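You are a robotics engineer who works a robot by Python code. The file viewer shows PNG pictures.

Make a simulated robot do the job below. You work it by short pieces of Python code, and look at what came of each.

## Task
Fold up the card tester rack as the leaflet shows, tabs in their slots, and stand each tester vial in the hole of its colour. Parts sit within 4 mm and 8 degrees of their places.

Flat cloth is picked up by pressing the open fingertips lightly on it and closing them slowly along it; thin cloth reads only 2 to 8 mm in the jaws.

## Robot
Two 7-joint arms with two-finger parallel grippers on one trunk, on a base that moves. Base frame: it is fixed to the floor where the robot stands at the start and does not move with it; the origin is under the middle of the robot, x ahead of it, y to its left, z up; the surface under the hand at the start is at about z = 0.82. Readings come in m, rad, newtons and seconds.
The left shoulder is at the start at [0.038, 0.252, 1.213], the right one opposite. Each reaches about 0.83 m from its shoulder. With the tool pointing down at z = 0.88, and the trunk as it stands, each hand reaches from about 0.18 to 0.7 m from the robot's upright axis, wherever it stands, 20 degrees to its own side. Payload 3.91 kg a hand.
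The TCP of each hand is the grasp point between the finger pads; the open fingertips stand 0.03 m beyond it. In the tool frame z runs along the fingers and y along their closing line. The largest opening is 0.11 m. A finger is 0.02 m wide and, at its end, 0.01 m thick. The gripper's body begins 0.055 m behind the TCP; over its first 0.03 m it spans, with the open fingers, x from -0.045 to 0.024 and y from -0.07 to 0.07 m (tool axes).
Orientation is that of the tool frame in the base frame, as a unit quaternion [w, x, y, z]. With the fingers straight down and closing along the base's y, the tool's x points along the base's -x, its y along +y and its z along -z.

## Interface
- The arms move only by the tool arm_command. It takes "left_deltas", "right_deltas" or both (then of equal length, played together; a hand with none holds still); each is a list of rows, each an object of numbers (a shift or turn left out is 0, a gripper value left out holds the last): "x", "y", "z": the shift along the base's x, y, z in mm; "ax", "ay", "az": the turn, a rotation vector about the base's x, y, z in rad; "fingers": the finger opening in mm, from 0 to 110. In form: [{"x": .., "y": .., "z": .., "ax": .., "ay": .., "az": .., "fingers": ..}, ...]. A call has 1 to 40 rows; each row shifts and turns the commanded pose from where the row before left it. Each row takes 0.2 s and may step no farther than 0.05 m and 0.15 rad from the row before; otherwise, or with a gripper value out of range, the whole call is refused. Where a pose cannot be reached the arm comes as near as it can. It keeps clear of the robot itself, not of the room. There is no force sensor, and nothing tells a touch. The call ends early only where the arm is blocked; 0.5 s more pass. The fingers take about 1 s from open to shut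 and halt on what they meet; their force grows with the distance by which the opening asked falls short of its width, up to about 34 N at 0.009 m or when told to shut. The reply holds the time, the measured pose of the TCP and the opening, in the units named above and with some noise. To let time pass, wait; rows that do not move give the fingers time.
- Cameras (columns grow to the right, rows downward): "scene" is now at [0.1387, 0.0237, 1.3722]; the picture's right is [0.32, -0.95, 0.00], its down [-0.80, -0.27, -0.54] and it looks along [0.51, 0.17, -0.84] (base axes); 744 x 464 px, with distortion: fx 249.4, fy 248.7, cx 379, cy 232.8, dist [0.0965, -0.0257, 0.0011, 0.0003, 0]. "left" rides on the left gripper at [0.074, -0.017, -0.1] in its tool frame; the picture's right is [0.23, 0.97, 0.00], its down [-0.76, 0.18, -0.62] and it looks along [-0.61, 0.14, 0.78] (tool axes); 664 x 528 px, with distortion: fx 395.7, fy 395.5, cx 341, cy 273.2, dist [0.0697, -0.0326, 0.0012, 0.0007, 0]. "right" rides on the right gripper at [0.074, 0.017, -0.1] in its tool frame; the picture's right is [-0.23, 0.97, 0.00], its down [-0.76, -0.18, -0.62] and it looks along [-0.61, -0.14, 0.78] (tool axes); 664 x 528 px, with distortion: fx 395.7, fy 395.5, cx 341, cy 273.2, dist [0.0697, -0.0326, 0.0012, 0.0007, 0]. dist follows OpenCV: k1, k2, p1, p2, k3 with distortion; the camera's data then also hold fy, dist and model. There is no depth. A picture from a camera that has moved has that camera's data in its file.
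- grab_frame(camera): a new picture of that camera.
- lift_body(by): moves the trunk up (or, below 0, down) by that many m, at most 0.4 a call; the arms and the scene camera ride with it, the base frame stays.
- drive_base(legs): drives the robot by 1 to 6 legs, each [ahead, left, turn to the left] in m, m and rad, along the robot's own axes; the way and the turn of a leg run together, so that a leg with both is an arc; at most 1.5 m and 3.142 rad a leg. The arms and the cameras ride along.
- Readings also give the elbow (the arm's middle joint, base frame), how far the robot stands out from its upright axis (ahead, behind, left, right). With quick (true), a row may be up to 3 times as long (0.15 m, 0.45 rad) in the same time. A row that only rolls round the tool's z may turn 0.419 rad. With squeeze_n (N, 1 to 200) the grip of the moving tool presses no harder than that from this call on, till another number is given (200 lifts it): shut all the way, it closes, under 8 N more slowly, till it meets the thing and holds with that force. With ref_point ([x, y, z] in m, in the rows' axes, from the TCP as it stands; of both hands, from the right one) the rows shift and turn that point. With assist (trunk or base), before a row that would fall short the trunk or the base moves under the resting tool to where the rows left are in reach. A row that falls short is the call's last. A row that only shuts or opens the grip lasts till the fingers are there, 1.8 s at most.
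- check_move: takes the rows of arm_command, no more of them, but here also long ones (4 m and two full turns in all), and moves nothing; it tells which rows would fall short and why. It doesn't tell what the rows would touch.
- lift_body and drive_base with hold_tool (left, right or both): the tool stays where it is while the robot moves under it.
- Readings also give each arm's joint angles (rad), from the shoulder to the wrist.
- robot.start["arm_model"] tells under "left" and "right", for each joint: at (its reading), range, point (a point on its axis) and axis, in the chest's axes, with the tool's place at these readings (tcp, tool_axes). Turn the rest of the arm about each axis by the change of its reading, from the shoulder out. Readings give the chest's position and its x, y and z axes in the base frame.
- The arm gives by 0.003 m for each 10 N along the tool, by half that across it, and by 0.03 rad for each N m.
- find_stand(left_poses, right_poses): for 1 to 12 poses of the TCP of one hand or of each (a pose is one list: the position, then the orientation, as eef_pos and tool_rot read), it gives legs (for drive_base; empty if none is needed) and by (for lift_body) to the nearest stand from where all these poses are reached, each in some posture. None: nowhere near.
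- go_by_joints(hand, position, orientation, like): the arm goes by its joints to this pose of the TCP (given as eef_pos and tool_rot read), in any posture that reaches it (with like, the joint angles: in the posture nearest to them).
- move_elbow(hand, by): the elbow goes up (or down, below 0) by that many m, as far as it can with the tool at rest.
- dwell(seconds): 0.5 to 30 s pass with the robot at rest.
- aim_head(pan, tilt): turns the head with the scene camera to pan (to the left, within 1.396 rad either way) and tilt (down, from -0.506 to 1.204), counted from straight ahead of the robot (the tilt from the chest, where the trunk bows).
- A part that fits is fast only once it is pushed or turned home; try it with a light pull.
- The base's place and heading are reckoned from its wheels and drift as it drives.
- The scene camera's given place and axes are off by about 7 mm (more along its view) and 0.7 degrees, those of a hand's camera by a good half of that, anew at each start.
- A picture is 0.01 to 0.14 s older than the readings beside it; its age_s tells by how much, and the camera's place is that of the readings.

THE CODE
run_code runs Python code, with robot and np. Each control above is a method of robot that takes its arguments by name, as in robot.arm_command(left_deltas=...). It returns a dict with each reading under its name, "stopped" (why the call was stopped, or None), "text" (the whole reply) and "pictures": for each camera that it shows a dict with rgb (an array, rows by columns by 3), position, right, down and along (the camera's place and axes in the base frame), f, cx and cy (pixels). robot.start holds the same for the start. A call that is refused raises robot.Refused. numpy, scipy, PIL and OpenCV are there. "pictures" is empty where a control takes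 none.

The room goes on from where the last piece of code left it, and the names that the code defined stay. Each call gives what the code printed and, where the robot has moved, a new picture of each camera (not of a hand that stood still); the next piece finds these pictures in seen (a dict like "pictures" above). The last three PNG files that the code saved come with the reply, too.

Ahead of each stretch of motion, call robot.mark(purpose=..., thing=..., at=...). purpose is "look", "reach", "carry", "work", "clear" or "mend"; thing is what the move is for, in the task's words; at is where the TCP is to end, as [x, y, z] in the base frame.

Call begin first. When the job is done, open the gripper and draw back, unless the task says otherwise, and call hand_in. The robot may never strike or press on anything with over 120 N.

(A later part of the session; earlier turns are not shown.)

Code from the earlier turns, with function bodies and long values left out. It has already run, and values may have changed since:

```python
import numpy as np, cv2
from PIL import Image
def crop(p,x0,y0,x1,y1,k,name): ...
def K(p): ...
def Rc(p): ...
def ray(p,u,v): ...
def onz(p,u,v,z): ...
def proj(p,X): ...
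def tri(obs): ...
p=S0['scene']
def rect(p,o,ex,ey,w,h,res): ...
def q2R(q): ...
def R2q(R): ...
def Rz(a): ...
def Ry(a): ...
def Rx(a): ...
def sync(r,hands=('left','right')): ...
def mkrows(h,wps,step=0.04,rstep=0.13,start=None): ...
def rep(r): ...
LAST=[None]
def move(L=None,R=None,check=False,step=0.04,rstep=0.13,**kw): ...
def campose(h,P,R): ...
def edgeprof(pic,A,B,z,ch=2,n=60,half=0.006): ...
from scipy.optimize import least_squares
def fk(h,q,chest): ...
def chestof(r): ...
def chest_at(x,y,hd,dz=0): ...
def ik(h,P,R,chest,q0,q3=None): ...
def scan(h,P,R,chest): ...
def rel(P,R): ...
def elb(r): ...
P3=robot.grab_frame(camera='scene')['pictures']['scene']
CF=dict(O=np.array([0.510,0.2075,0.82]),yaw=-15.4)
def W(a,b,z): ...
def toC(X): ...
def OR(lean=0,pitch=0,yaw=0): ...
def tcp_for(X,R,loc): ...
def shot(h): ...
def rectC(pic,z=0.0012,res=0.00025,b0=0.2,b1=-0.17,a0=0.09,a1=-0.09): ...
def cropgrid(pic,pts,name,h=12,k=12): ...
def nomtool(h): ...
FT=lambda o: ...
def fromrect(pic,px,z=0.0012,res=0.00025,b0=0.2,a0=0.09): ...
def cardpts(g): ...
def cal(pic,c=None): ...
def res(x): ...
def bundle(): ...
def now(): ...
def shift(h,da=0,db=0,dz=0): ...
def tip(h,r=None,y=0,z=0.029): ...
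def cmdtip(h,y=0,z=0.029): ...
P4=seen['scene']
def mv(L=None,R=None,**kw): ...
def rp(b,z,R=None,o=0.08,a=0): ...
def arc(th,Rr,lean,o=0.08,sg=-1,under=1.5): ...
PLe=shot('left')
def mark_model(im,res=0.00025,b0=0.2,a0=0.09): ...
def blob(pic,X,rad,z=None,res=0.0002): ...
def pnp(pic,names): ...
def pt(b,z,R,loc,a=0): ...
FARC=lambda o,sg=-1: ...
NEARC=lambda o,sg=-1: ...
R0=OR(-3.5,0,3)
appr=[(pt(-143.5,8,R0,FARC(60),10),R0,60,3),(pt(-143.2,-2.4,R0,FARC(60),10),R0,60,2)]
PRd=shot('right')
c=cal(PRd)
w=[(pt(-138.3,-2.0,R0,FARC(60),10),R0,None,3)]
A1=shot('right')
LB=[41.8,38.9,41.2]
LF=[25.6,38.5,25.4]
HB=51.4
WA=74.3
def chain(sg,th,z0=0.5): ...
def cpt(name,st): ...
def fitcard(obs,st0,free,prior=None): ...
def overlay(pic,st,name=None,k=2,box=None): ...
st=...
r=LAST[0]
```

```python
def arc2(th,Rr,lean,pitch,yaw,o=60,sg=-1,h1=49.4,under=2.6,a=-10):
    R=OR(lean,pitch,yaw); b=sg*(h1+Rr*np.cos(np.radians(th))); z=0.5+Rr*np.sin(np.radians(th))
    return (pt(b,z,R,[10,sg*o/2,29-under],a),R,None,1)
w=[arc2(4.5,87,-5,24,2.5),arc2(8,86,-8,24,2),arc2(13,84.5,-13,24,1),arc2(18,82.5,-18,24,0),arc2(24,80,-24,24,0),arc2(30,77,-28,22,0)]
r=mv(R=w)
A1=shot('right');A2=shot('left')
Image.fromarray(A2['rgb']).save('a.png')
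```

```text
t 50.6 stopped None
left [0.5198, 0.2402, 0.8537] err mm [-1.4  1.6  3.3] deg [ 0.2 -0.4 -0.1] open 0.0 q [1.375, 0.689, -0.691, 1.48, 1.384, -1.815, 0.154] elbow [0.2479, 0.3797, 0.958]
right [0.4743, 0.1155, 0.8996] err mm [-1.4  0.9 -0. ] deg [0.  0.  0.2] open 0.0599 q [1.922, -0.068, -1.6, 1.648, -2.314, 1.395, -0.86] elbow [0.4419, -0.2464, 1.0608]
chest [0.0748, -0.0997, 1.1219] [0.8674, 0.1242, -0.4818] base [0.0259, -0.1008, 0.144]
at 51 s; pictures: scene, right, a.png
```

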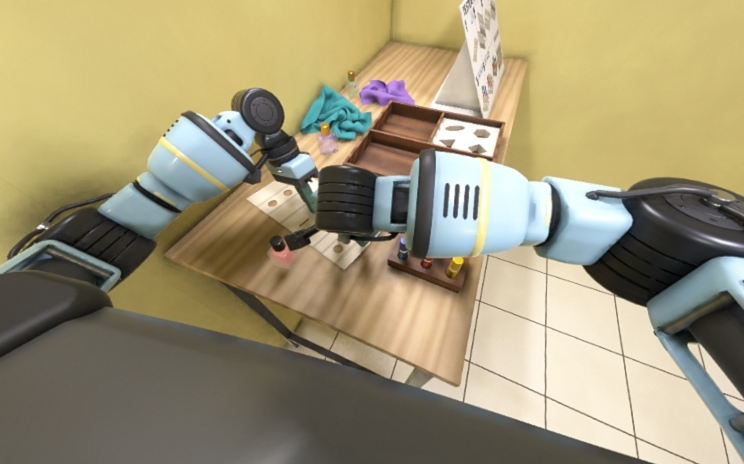

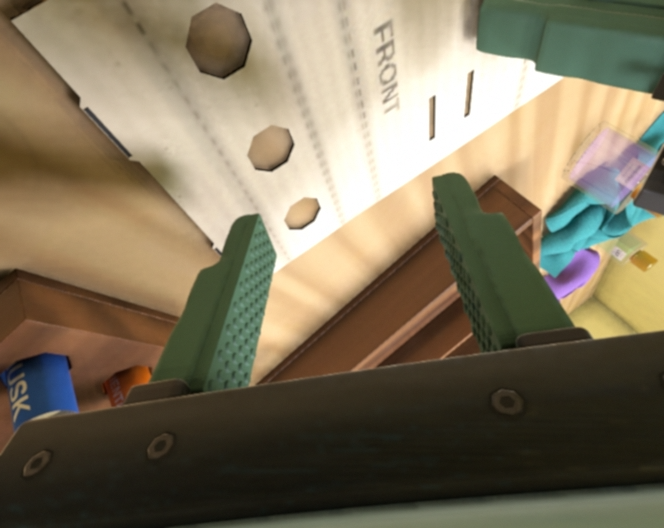

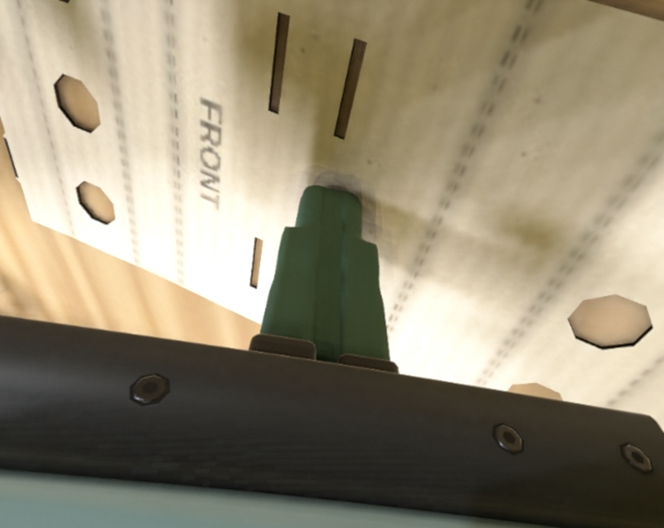

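```python
def overlay(pic,st,name=None,k=2,box=None):
    c=cal(pic);im=cv2.resize(pic['rgb'],None,fx=k,fy=k,interpolation=cv2.INTER_CUBIC)
    def ln(A,B,col):
        X=np.linspace(A,B,12);d=X-c['position'];X=X[(d@c['along'])/np.linalg.norm(d,axis=1)>0.55]
        if len(X)>1: cv2.polylines(im,[np.round((proj(c,X)+0.5)*k-0.5).astype(np.int32)],False,col,1,cv2.LINE_AA)
    for sg in(-1,1):
        for j in range(4):
            ln(cpt((sg,j,-WA),st),cpt((sg,j,WA),st),(255,0,0))
            if j<3:
                for a in(-WA,WA): ln(cpt((sg,j,a),st),cpt((sg,j+1,a),st),(0,0,255))
        for a in(-45.5,0,45.5):
            ps=[cpt((sg,1,a+11.1*np.cos(t),19.4+11.1*np.sin(t)),st) for t in np.radians(22.5+45*np.arange(9))]
            for i in range(8): ln(ps[i],ps[i+1],(0,200,0))
        for a in(-39.6,39.6): ln(cpt((0,sg*12.05,a-13.6),st),cpt((0,sg*12.05,a+13.6),st),(255,0,255))
    for a in(-WA,WA): ln(cpt((0,-HB,a),st),cpt((0,HB,a),st),(0,0,255))
    if box: im=im[box[1]*k:box[3]*k,box[0]*k:box[2]*k]
    if name: Image.fromarray(im).save(name)
    return im
Image.fromarray(np.vstack([mark_model(rectC(cal(A2),0.0005))[:,700:],mark_model(rectC(cal(A1),0.0005))[:,700:]])).resize((1170,2160)).save('a.png')
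Image.fromarray(np.hstack([PLe['rgb'][60:300,:200],A2['rgb'][60:300,:200]])).resize((1600,960),Image.BICUBIC).save('b.png')
```

```text
at 51 s; pictures: b.png
```

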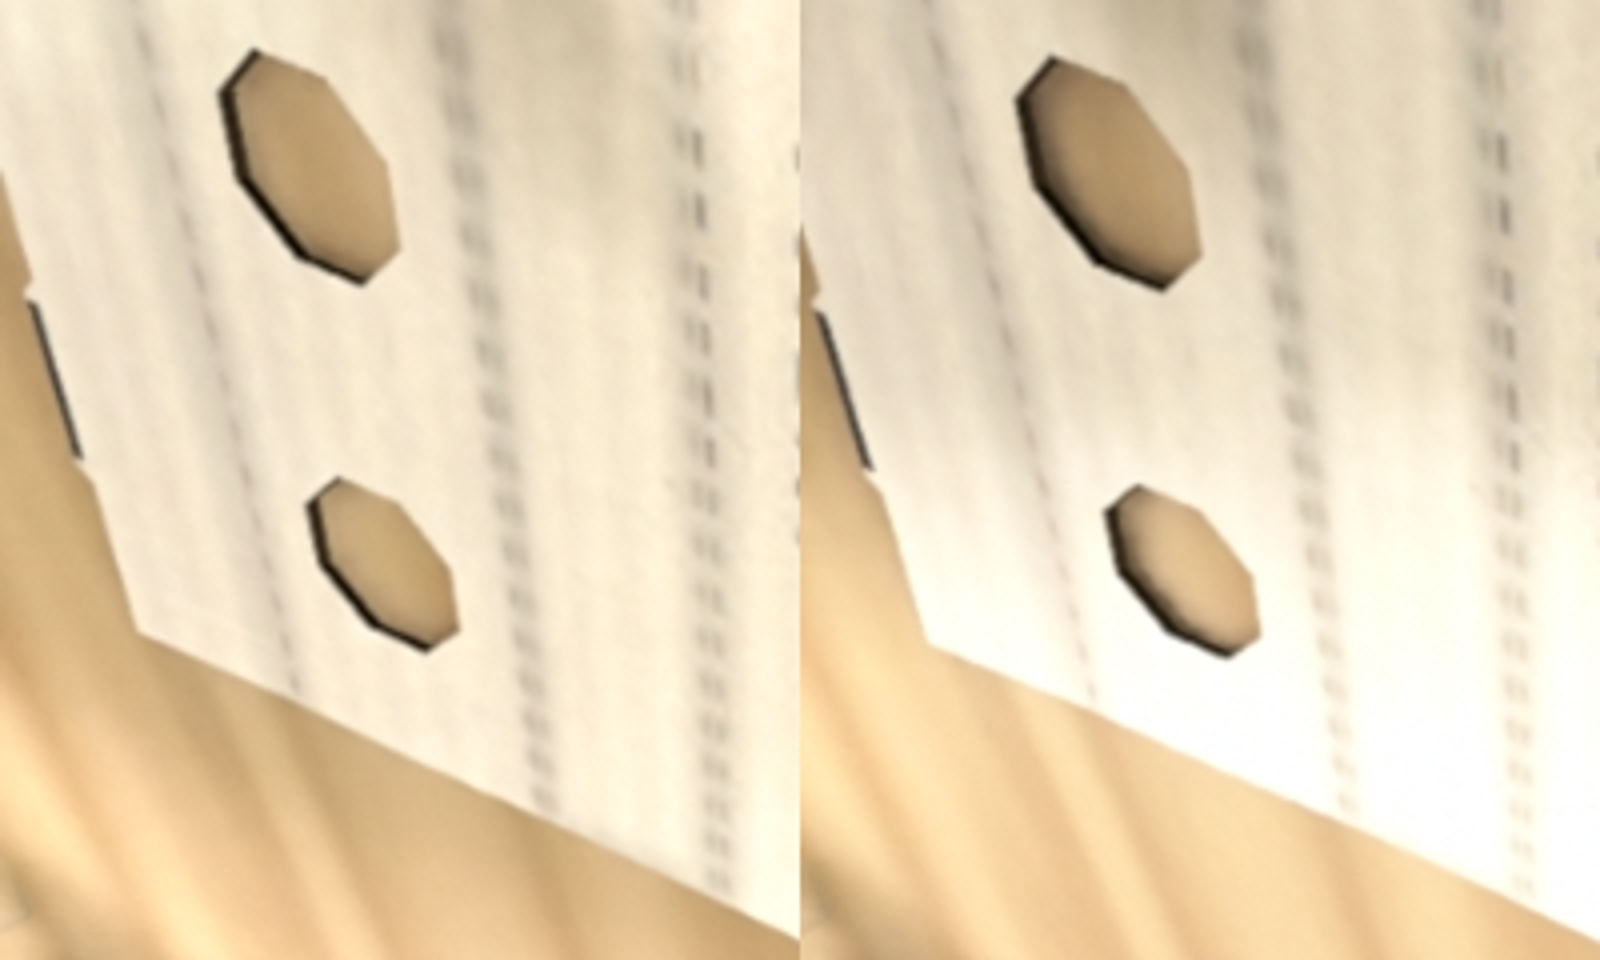

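```python
R0=OR(-3.5,0,1)
robot.mark(purpose="mend",thing="card tester rack, front wing",at=list(pt(-143,-2,R0,FARC(60),10)))
w=[(pt(-143,10,R0,FARC(60),10),R0,60,4),(pt(-142.5,-2.0,R0,FARC(60),10),R0,60,2)]
r=mv(R=w)
robot.mark(purpose="work",thing="card tester rack, front wing",at=list(W(0,-0.09,0.04)))
w=[(pt(-137.8,-2.0,R0,FARC(60),10),R0,None,3)]
for i,ph in enumerate([4,8,13,18,24]):
    R1=OR(-3.5,ph,1); w.append((pt(-137.8+0.2*(i+1),-1.0+0.4*i+20*np.sin(np.radians(ph)),R1,FARC(60),10),R1,None,1))
r=mv(R=w)
A0=shot('right')
def arc3(th,Rr,lean,pitch=24,yaw=0,o=60,sg=-1,h3=113.5,under=2.6,a=-10):
    R=OR(lean,pitch,yaw); b=sg*(h3+Rr*np.cos(np.radians(th))); z=Rr*np.sin(np.radians(th))
    return (pt(b,z,R,[10,sg*o/2,29-under],a),R,None,1)
r=mv(R=[arc3(13,22.6,-5,yaw=0.5),arc3(19,22.4,-8)])
A1=shot('right')
Image.fromarray(np.hstack([A0['rgb'][:350,100:500],A1['rgb'][:350,100:500]])).resize((1600,700),Image.BICUBIC).save('a.png')
```

```text
t 52.0 stopped None
left [0.5198, 0.24, 0.8538] err mm [-1.4  1.4  3.4] deg [ 0.2 -0.4 -0.1] open 0.0 q [1.375, 0.689, -0.691, 1.48, 1.384, -1.815, 0.154] elbow [0.2479, 0.3797, 0.958]
right [0.4813, 0.1013, 0.8524] err mm [-1.1  0.7  2. ] deg [-0.  -0.1 -0.1] open 0.0604 q [1.871, -0.18, -1.527, 1.183, -1.798, 1.508, -1.386] elbow [0.4288, -0.2134, 1.0481]
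chest [0.0747, -0.0999, 1.122] [0.8675, 0.1242, -0.4816] base [0.0259, -0.1009, 0.144]
t 54.0 stopped None
left [0.5196, 0.2404, 0.8537] err mm [-1.6  1.8  3.3] deg [ 0.2 -0.4 -0.3] open 0.0 q [1.377, 0.689, -0.691, 1.48, 1.384, -1.815, 0.152] elbow [0.244, 0.3774, 0.9588]
right [0.4714, 0.1088, 0.8532] err mm [-2.  -0.5 -1.4] deg [-0.2  0.  -0.2] open 0.0608 q [1.957, -0.272, -1.719, 1.318, -2.056, 1.566, -1.098] elbow [0.4182, -0.1865, 1.0724]
chest [0.0746, -0.0999, 1.1219] [0.8675, 0.1243, -0.4817] base [0.0259, -0.1008, 0.144]
t 54.7 stopped None
left [0.5209, 0.2385, 0.8528] err mm [-0.3 -0.1  2.4] deg [ 0.3 -0.3 -0.2] open 0.0 q [1.377, 0.691, -0.691, 1.48, 1.382, -1.815, 0.152] elbow [0.244, 0.3774, 0.9588]
right [0.4714, 0.1083, 0.8604] err mm [-1.8 -0.7 -0.6] deg [-0.5  0.2 -0.1] open 0.0609 q [1.96, -0.236, -1.705, 1.384, -2.089, 1.538, -1.033] elbow [0.4236, -0.1963, 1.0698]
chest [0.0748, -0.1, 1.1219] [0.8674, 0.1244, -0.4818] base [0.0259, -0.1009, 0.144]
at 55 s; pictures: scene, right, a.png
```

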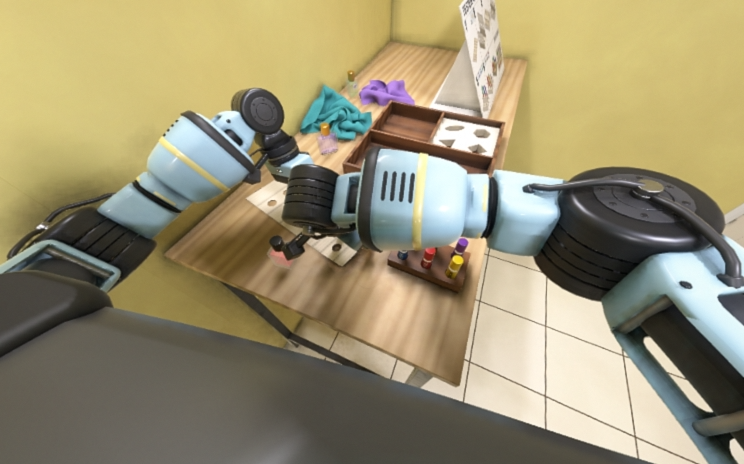

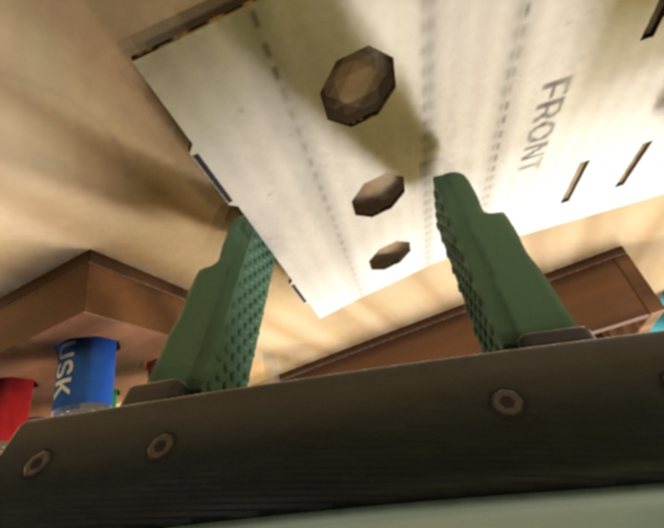

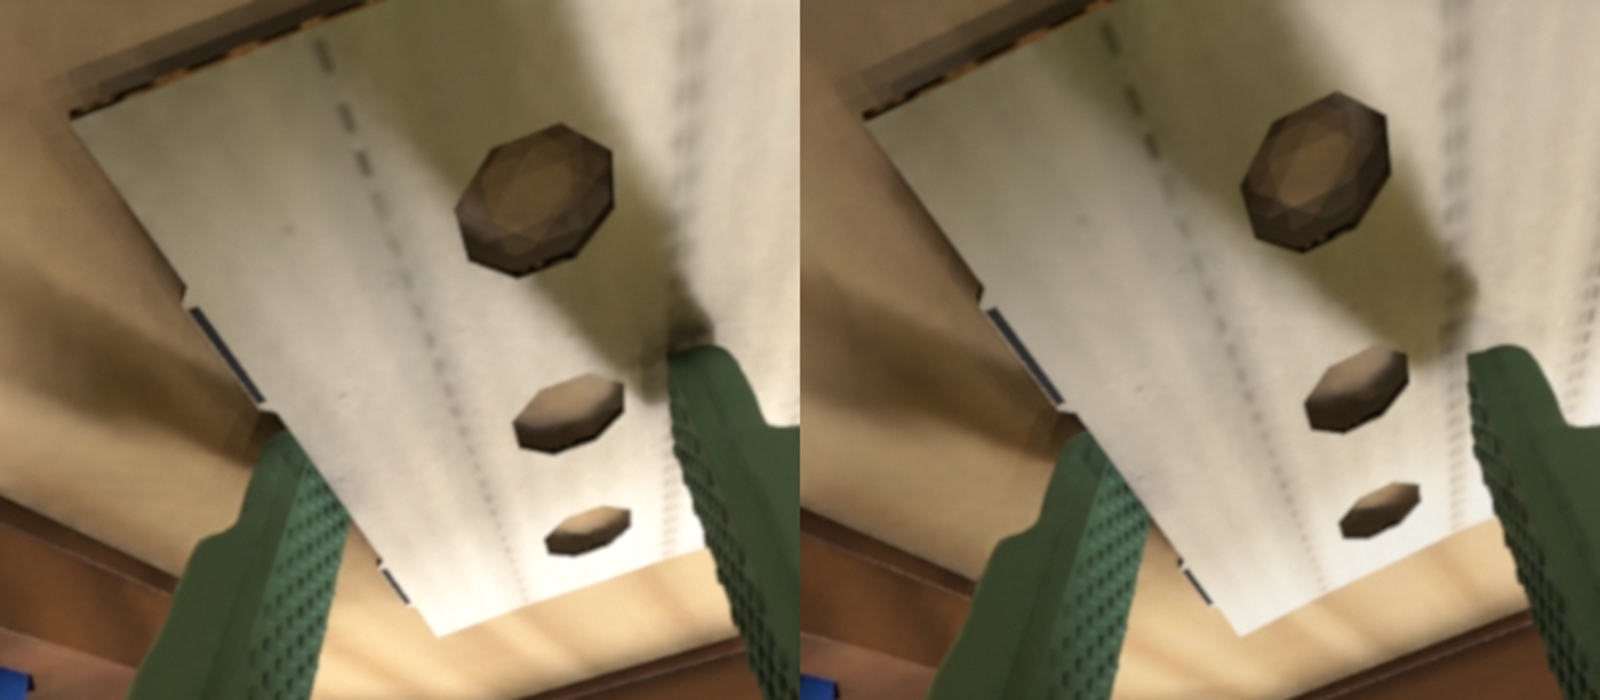

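```python
st=fitcard([(A1,(-1,3,-WA),(132.5,60)),(A1,(-1,3,WA),(320.5,317.5)),(A1,(-1,1,-45.5,19.4),(358,86)),(A1,(-1,1,0,19.4),(378.5,194.5)),(A1,(-1,1,45.5,19.4),(390,255)),(A1,(0,-12.05,39.6),(576,181)),(A1,(0,12.05,39.6),(634,163))],np.zeros(9),[0,1,2,3,4,5])
overlay(A1,st,'a.png');print(chain(-1,st[3:6])[0])
def fpos(h,loc,r=None):
    r=r or LAST[0]; return toC(np.array(r[h+'_eef_pos'])+q2R(r[h+'_tool_rot']).apply(np.array(loc)*1e-3))*1e3
for loc in([10,-30.35,29],[-10,-30.35,29],[10,30.35,29]): print(fpos('right',loc))
```

```text
state [-1.7  3.   0.1  9.  -7.5 17.9  0.   0.   0. ] res [-0.8 -0.5  1.5  0.7 -0.3  0.6  0.3 -0.5  0.9 -0.8 -0.3  1.3  0.6  1.3]
[array([-51.4,   0.5]), array([-76.6844,   4.5076]), array([-115.1709,    5.5244]), array([-139.1283,   13.9628])]
[ -10.5005 -136.1847    4.5466]
[   7.7715 -137.2712   12.6061]
[-10.405  -76.0007  12.4434]
at 55 s; pictures: a.png
```

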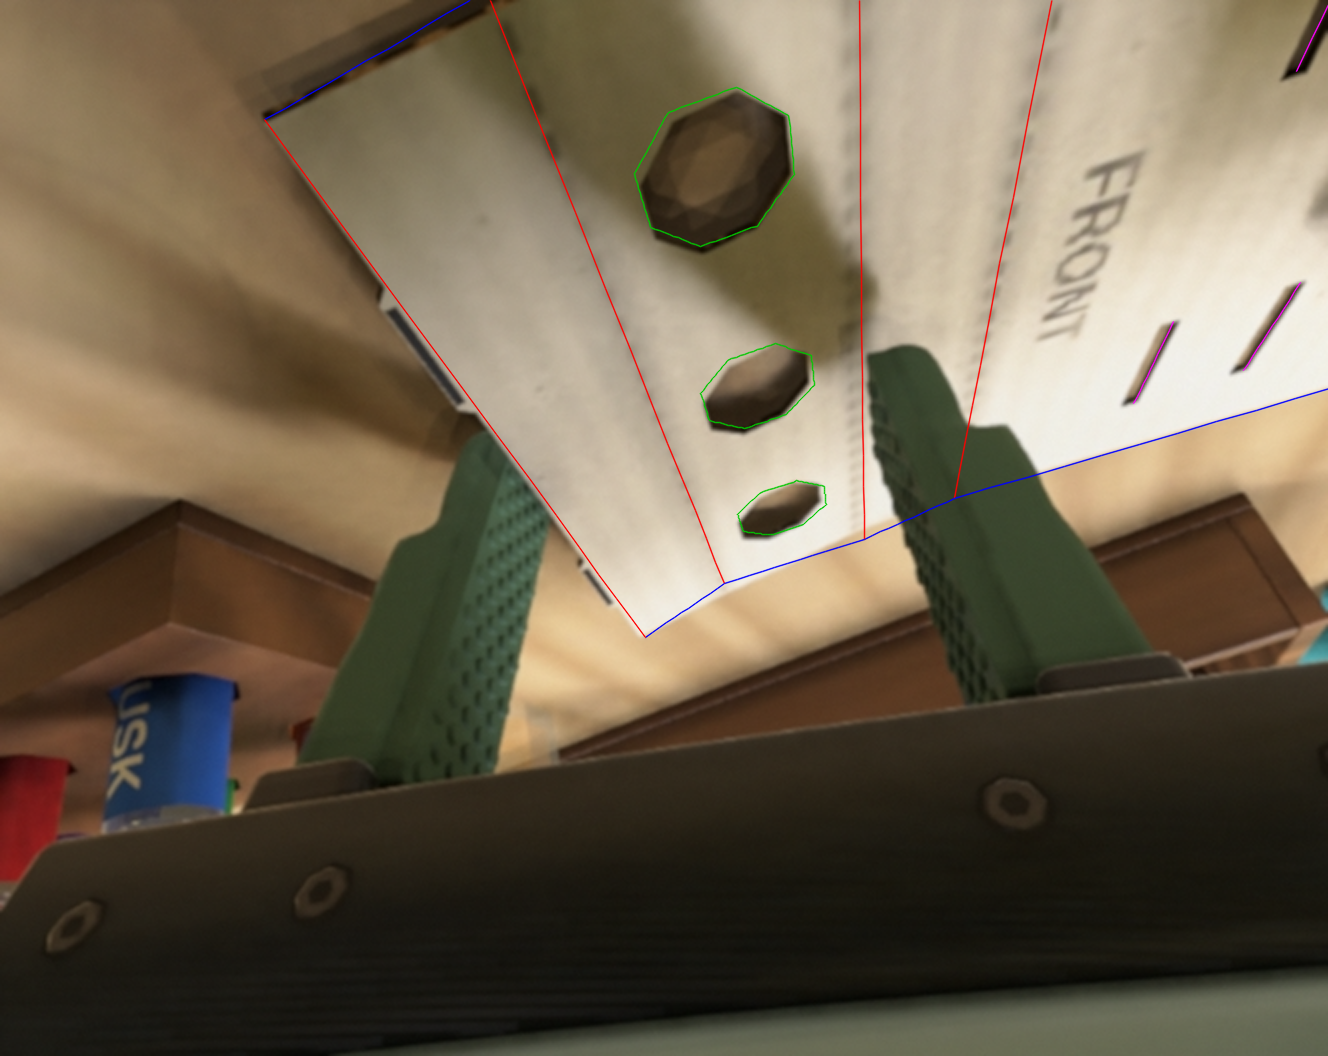

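```python
def nc(b,z,lean,pitch=24,o=60,sg=-1,n=1,a=-10,yaw=0,f=None):
    R=OR(lean,pitch,yaw); return (pt(b,z,R,[10,sg*o/2,29],a),R,f,n)
r=mv(R=[nc(-132.5,9,-13),nc(-128.5,13,-19),nc(-123.5,17,-25),nc(-117,21,-29)])
A1=shot('right');A2=shot('left');Image.fromarray(A2['rgb']).save('a.png')
```

```text
t 55.9 stopped None
left [0.5208, 0.238, 0.8528] err mm [-0.4 -0.6  2.4] deg [ 0.2 -0.3 -0.2] open 0.0 q [1.377, 0.688, -0.691, 1.477, 1.384, -1.817, 0.152] elbow [0.2493, 0.3778, 0.9578]
right [0.4703, 0.1132, 0.8827] err mm [-2.7  0.7 -1.2] deg [-0.4  0.2 -0.1] open 0.0604 q [1.943, -0.077, -1.682, 1.66, -2.347, 1.361, -0.773] elbow [0.4408, -0.2453, 1.0658]
chest [0.0746, -0.0998, 1.1219] [0.8675, 0.1244, -0.4816] base [0.0259, -0.1008, 0.146]
at 56 s; pictures: scene, right, a.png
```

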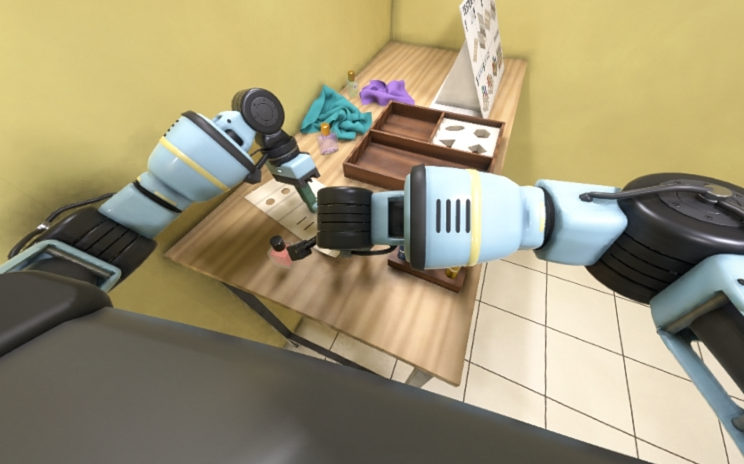

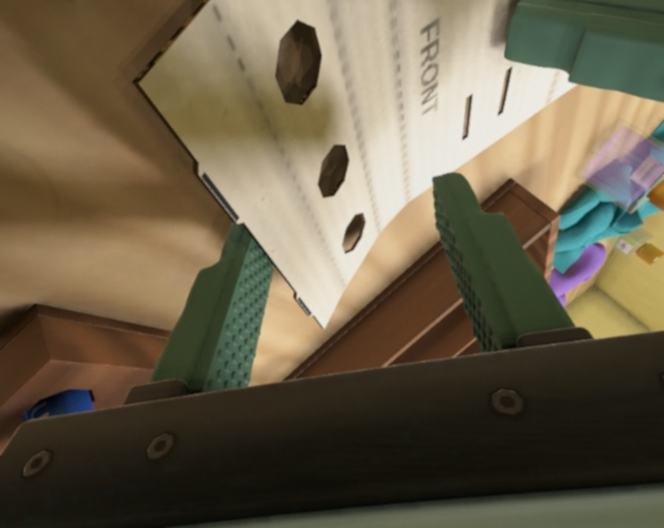

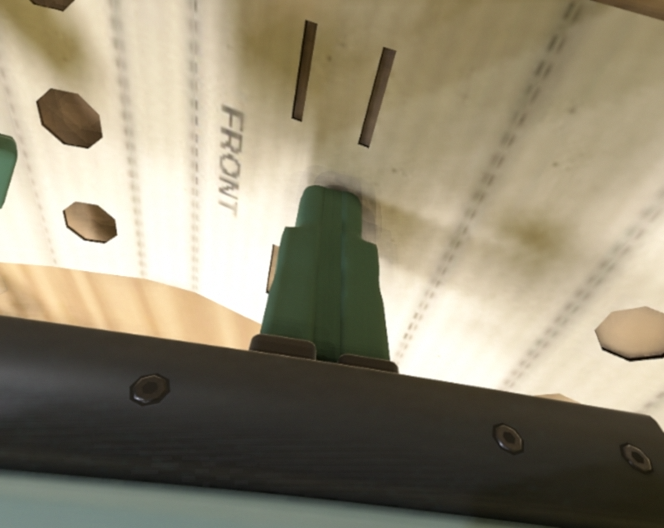

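```python
obs=[(A1,(-1,3,-WA),(137,83)),(A1,(-1,3,WA),(324.5,329)),(A1,(-1,1,-45.5,19.4),(298,62)),(A1,(-1,1,0,19.4),(333,171)),(A1,(-1,1,45.5,19.4),(353.5,233)),(A1,(0,-12.05,39.6),(467.5,116)),(A1,(0,12.05,39.6),(505.5,91)),
(A2,(-1,1,0,19.4),(70,118)),(A2,(-1,1,45.5,19.4),(90,222)),(A2,(0,-12.05,-26),(297,120)),(A2,(0,-12.05,-53.2),(311,22)),(A2,(0,12.05,-26),(363,145)),(A2,(0,12.05,-53.2),(390,49)),(A2,(-1,0,WA),(195,291)),(A2,(-1,1,WA),(143,279))]
st=fitcard(obs,[0,10,0,15,15,8,0,0,0],[0,1,2,3,4,5])
Image.fromarray(np.hstack([overlay(A1,st,box=(100,0,560,360)),overlay(A2,st,box=(0,0,460,360))])).save('a.png');print(chain(-1,st[3:6])[0])
for loc in([10,-30.35,29],[-10,-30.35,29],[10,30.35,29]): print(fpos('right',loc))
```

```text
state [-0.1 10.4 -0.1 14.6  6.2 10.7  0.   0.   0. ] res [ 0.9 -2.6 -0.3 -1.8  1.7  1.4  1.1 -1.6  0.7 -1.8  0.7  1.6  0.1  0.8  0.6  1.3  1.1  0.3 -2.  -1.3 -1.7 -0.2 -1.4 -0.7 -2.8 -0.6 -0.4  1.3 -0.   0.3]
[array([-51.4,   0.5]), array([-76.1698,   6.9664]), array([-112.1554,   20.6518]), array([-133.8141,   33.9206])]
[ -12.8852 -117.6563   19.7329]
[   5.3845 -121.589    26.8569]
[-12.7466 -64.3661  48.7953]
at 56 s; pictures: a.png
```

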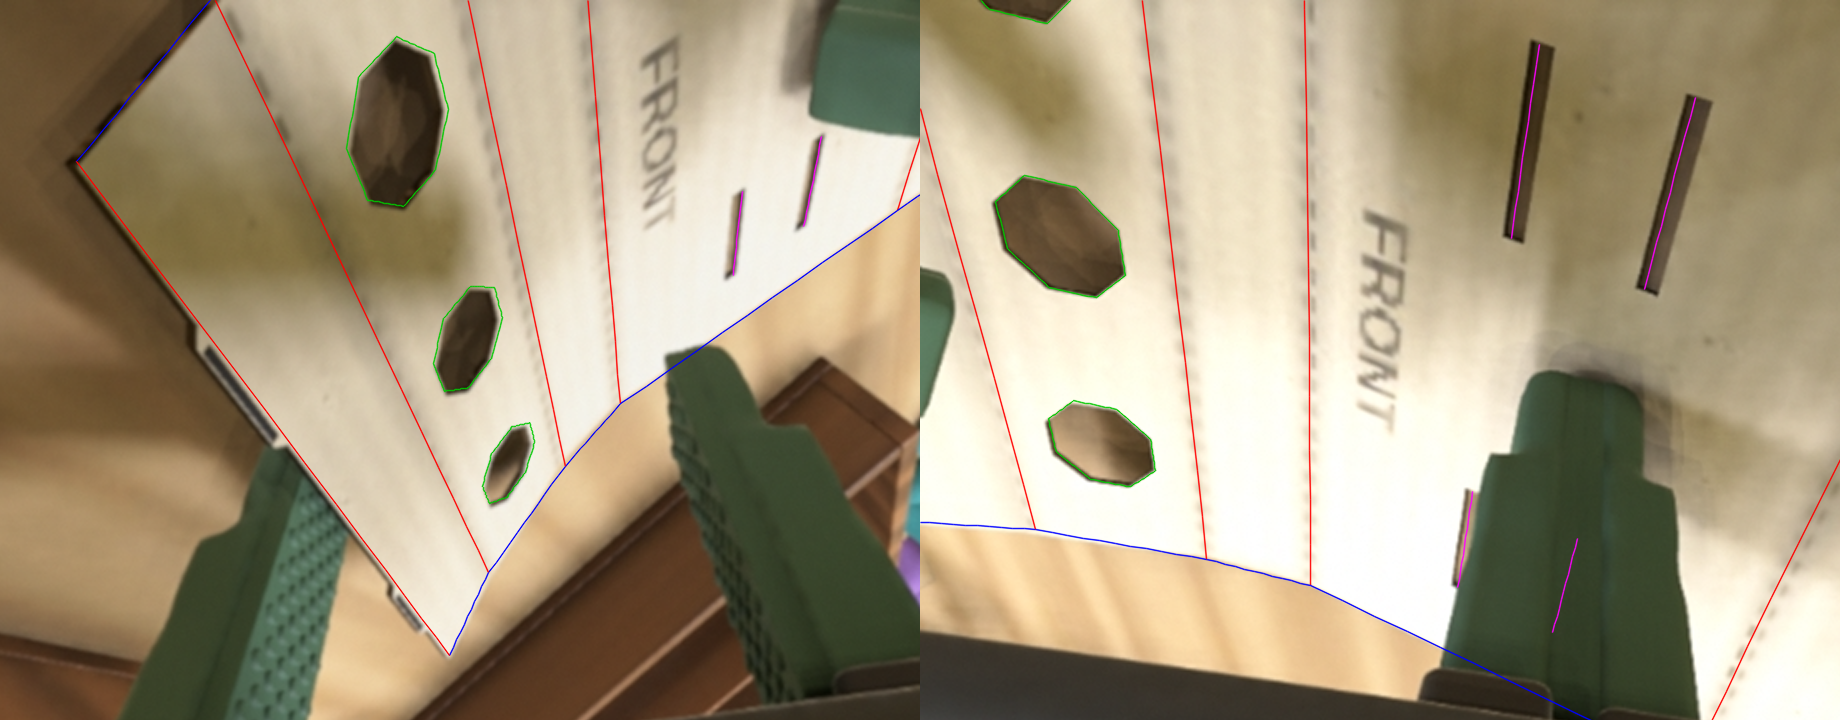

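```python
CF['O']=W(0,0.0104,0)
r=mv(L=[(shift('left',dz=-0.003),None,None,1)],R=[nc(-125,22,-30,a=-13)])
r=mv(R=[nc(-119,25,-32,a=-15),nc(-111,26,-34,a=-17),nc(-101,26,-35,a=-19),nc(-90,25,-36,a=-20),nc(-80,23,-37,a=-20),nc(-70,21,-38,a=-20)])
A1=shot('right');A2=shot('left');Image.fromarray(A2['rgb']).save('a.png')
print(fpos('right',[10,-30,29]))
```

```text
t 56.4 stopped None
left [0.5207, 0.238, 0.8526] err mm [-0.5 -0.6  5.2] deg [ 0.2 -0.3 -0.2] open 0.0 q [1.375, 0.689, -0.691, 1.477, 1.386, -1.815, 0.148] elbow [0.2452, 0.3804, 0.959]
right [0.4695, 0.1144, 0.8829] err mm [-1.1 -0.5 -2.2] deg [ 0.  -0.2 -0.2] open 0.0604 q [1.939, -0.073, -1.684, 1.672, -2.372, 1.354, -0.752] elbow [0.4433, -0.246, 1.0664]
chest [0.0743, -0.1002, 1.122] [0.8677, 0.1244, -0.4813] base [0.0259, -0.1009, 0.144]
t 58.0 stopped None
left [0.5209, 0.2384, 0.8525] err mm [-0.3 -0.2  5.1] deg [ 0.2 -0.3 -0.2] open 0.0 q [1.375, 0.689, -0.689, 1.475, 1.386, -1.815, 0.148] elbow [0.2452, 0.3804, 0.959]
right [0.4753, 0.1639, 0.885] err mm [-1.7 -0.2 -0.2] deg [-0.4 -0.4 -0.2] open 0.0604 q [1.901, -0.164, -1.682, 1.536, -2.485, 1.25, -0.705] elbow [0.4325, -0.2162, 1.0553]
chest [0.0743, -0.1001, 1.1219] [0.8676, 0.1244, -0.4814] base [0.0259, -0.1009, 0.144]
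[-21.245  -70.8931  20.8919]
at 58 s; pictures: scene, right, a.png
```

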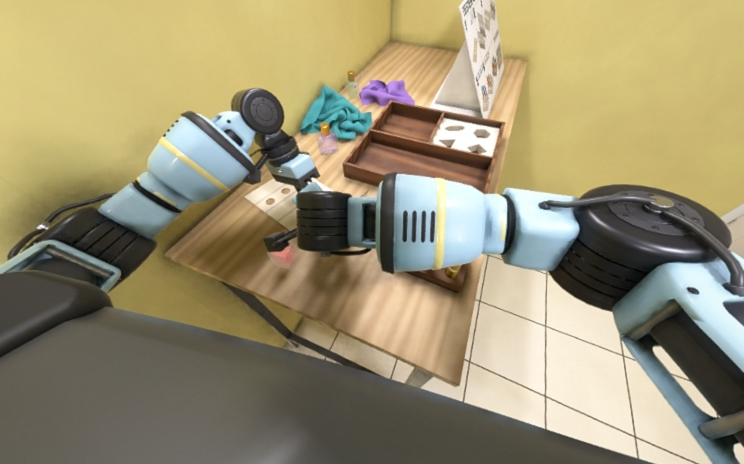

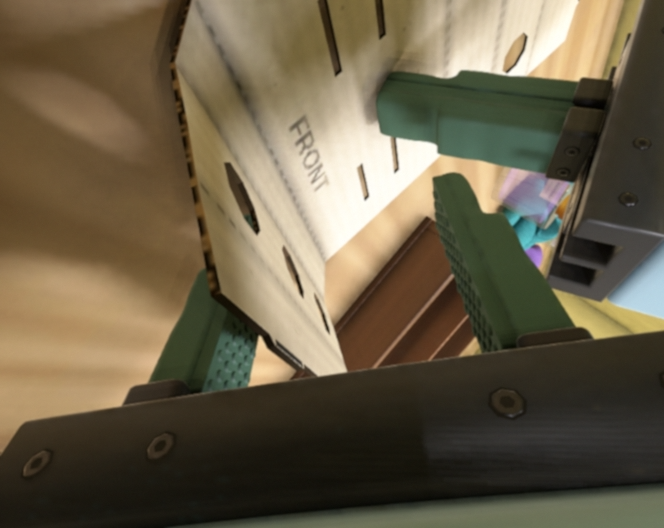

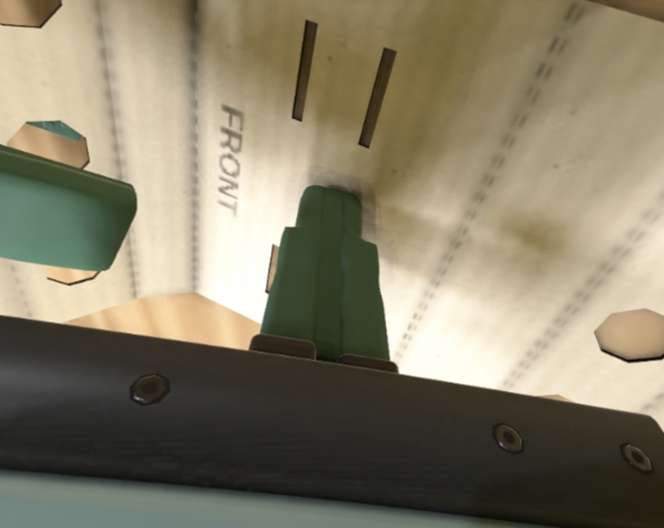

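```python
obs=[(A1,(-1,3,-WA),(221,292)),(A1,(-1,1,-WA),(177,65)),(A1,(-1,0,WA),(325.5,262)),(A1,(-1,1,-45.5,19.4),(243,197)),(A1,(-1,1,0,19.4),(293,271)),(A1,(-1,1,45.5,19.4),(322,312)),(A1,(0,-12.05,39.6),(364,181)),
(A2,(0,-12.05,-26),(297,120)),(A2,(0,-12.05,-53.2),(311,22)),(A2,(0,12.05,-26),(363,145)),(A2,(0,12.05,-53.2),(390,49)),(A2,(-1,0,WA),(195,292)),(A2,(-1,1,WA),(133,300))]
st=fitcard(obs,[0,0,0,45,5,5,0,0,0],[0,1,2,3,4,5])
overlay(A1,st,'a.png')
P3=dict(P3,hand='scene');P4=dict(P4,hand='scene')
Image.fromarray(np.hstack([cropgrid(P3,[(303,249)],'',24,10),cropgrid(P4,[(277,242)],'',24,10),cropgrid(p,[(333,244)],'',24,10)])).save('b.png')
for q,uv in((P3,(303,249)),(P4,(277,242)),(p,(333,244))): print([ (toC(onz(q,*uv,z))*1e3).round() for z in(0.87,0.88,0.89)])
print('cam',toC(cal(A1)['position'])*1e3)
```

```text
state [-1.   2.4 -0.6 46.3 19.4 -1.2  0.   0.   0. ] res [ 0.   0.1 -1.  -1.6  0.2  0.3  0.9  1.7  0.4  0.5  0.   1.7 -0.1  2.2 -0.5 -0.6  0.4 -0.4  0.8  0.6  0.3  0.  -0.5  0.8  2.5 -0.5]
[array([-124.,  -35.,   48.]), array([-127.,  -41.,   58.]), array([-130.,  -48.,   68.])]
[array([-123.,  -34.,   48.]), array([-125.,  -42.,   58.]), array([-127.,  -50.,   68.])]
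[array([-129.,  -39.,   48.]), array([-132.,  -44.,   58.]), array([-136.,  -49.,   68.])]
cam [-129.9309  -87.7626  117.0183]
at 58 s; pictures: a.png, b.png
```

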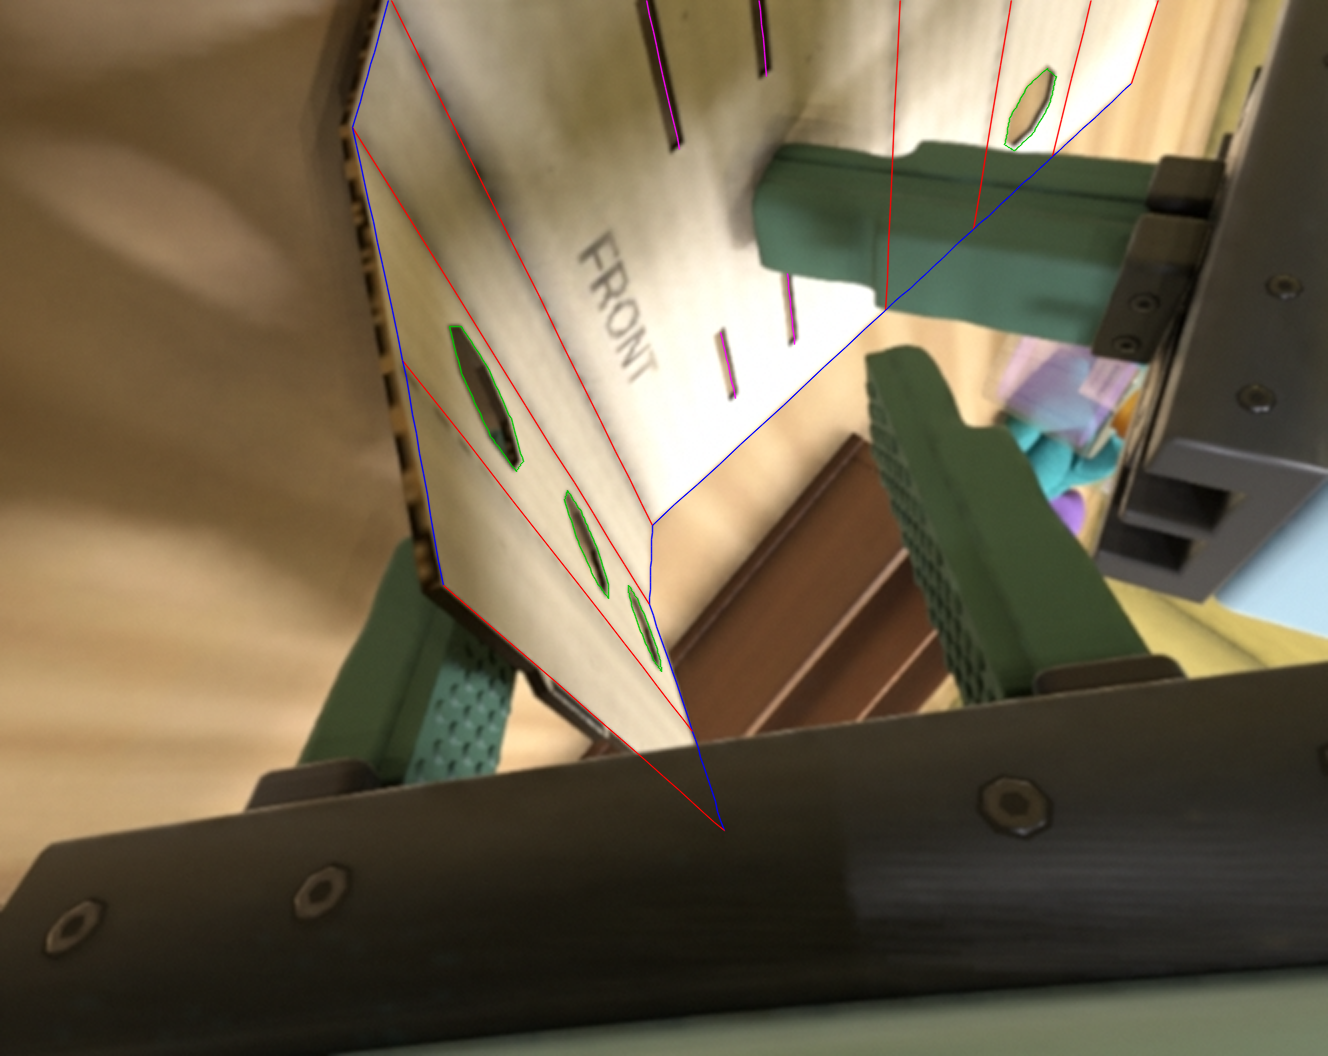

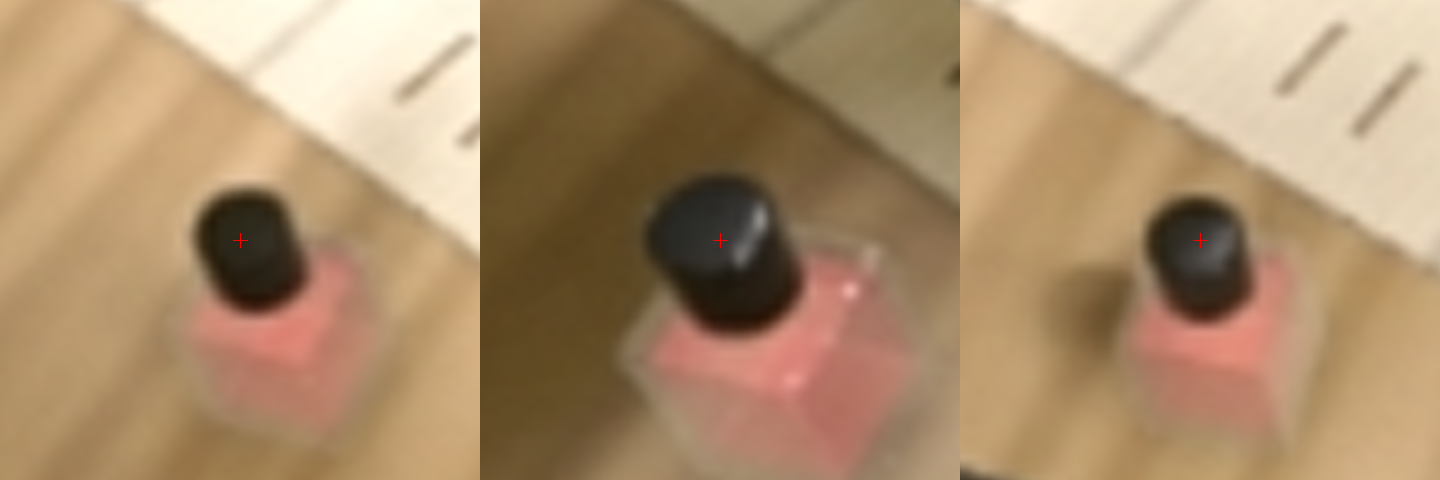

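```python
w=[nc(-62,20,-40,a=-20),nc(-55,19,-42,a=-20),nc(-50,18,-43,a=-20),nc(-46,18,-44,a=-20)]
r=mv(R=w)
A1=shot('right');A2=shot('left')
print(fpos('right',[10,-30,29]))
Image.fromarray(np.hstack([A1['rgb'],A2['rgb']])).save('a.png')
```

```text
t 59.2 stopped None
left [0.5208, 0.2384, 0.8525] err mm [-0.4 -0.2  5.1] deg [ 0.2 -0.4 -0.2] open 0.0 q [1.375, 0.689, -0.689, 1.478, 1.382, -1.813, 0.15] elbow [0.2452, 0.3804, 0.959]
right [0.4807, 0.1832, 0.8819] err mm [-1.5  0.3 -0.5] deg [ 0.  -0.4  0.1] open 0.0602 q [1.862, -0.178, -1.691, 1.497, -2.602, 1.166, -0.641] elbow [0.4277, -0.2155, 1.0423]
chest [0.0745, -0.1001, 1.1219] [0.8676, 0.1244, -0.4815] base [0.0259, -0.1009, 0.144]
[-21.2769 -46.0539  17.4897]
at 59 s; pictures: scene, right, a.png
```

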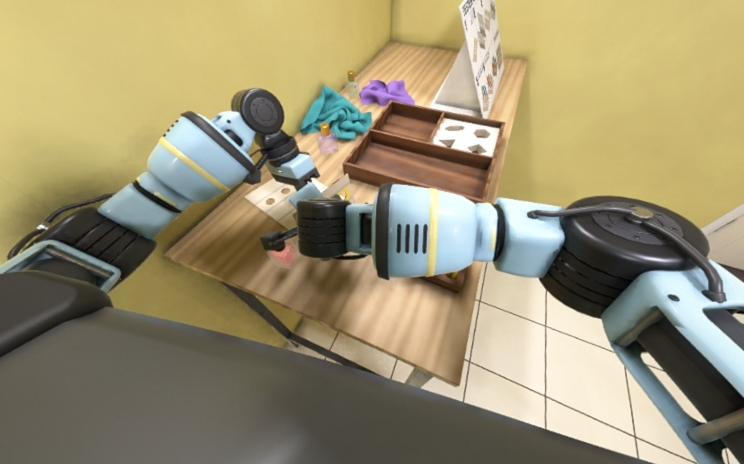

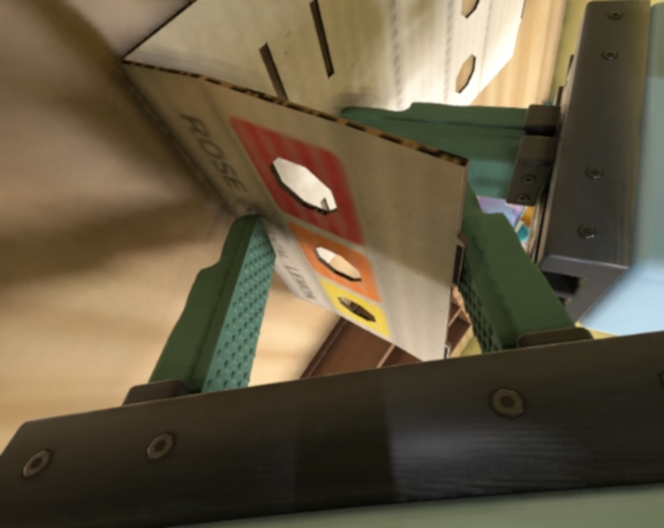

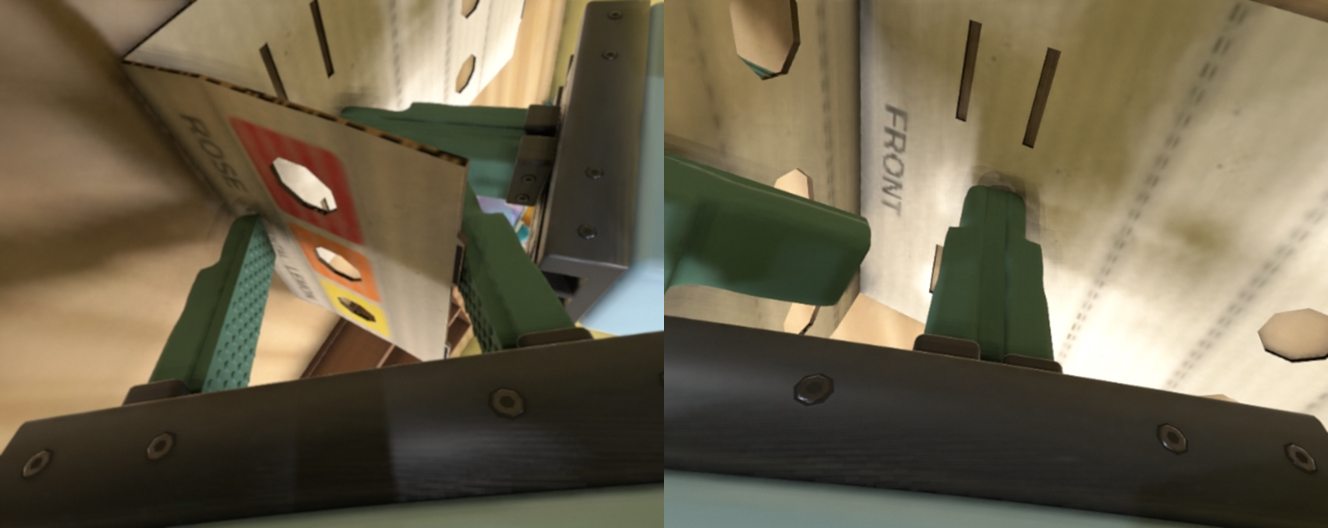

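```python
obs=[(A1,(-1,3,-WA),(467,160)),(A1,(-1,0,-WA),(128,60)),(A1,(-1,1,-45.5,19.4),(302,185)),(A1,(-1,1,0,19.4),(338,263)),(A1,(-1,1,45.5,19.4),(356,309)),(A1,(0,12.05,-26),(330,76)),
(A2,(0,-12.05,-26),(297,120)),(A2,(0,-12.05,-53.2),(311,22)),(A2,(0,12.05,-26),(363,146)),(A2,(0,12.05,-53.2),(390,49)),(A2,(-1,0,WA),(196,292))]
st=fitcard(obs,[0,0,0,100,5,5,0,0,0],[0,1,2,3,4,5])
im1=overlay(A1,st,box=(60,0,560,400))
r=mv(R=[nc(-53,18.5,-42,a=-20),nc(-61,19,-40,a=-20)])
A1=shot('right');A2=shot('left')
Image.fromarray(np.hstack([im1,overlay(A1,st,box=(60,0,560,400))])).save('a.png')
print(fpos('right',[10,-30,29]))
```

```text
state [ -0.8   1.1  -0.3  95.2  12.7 -15.7   0.    0.    0. ] res [-0.5 -0.4 -5.5 -1.6  1.4  1.8 -0.2  0.8  1.6 -0.9  2.3 -3.1 -0.6  0.7  0.1  1.9  0.3  0.8 -0.5  2.  -1.   1.4]
t 60.1 stopped None
left [0.5208, 0.2384, 0.8525] err mm [-0.4 -0.2  5.1] deg [ 0.2 -0.5 -0.3] open 0.0 q [1.375, 0.689, -0.689, 1.478, 1.384, -1.813, 0.15] elbow [0.2452, 0.3804, 0.959]
right [0.4765, 0.1713, 0.8831] err mm [-2.5 -0.1 -0.2] deg [-0.  -0.   0.1] open 0.0602 q [1.887, -0.171, -1.686, 1.517, -2.522, 1.213, -0.688] elbow [0.4301, -0.2148, 1.0477]
chest [0.0745, -0.0998, 1.1219] [0.8675, 0.1243, -0.4816] base [0.0259, -0.1008, 0.146]
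[-22.3569 -61.7433  18.8055]
at 60 s; pictures: scene, right, a.png
```

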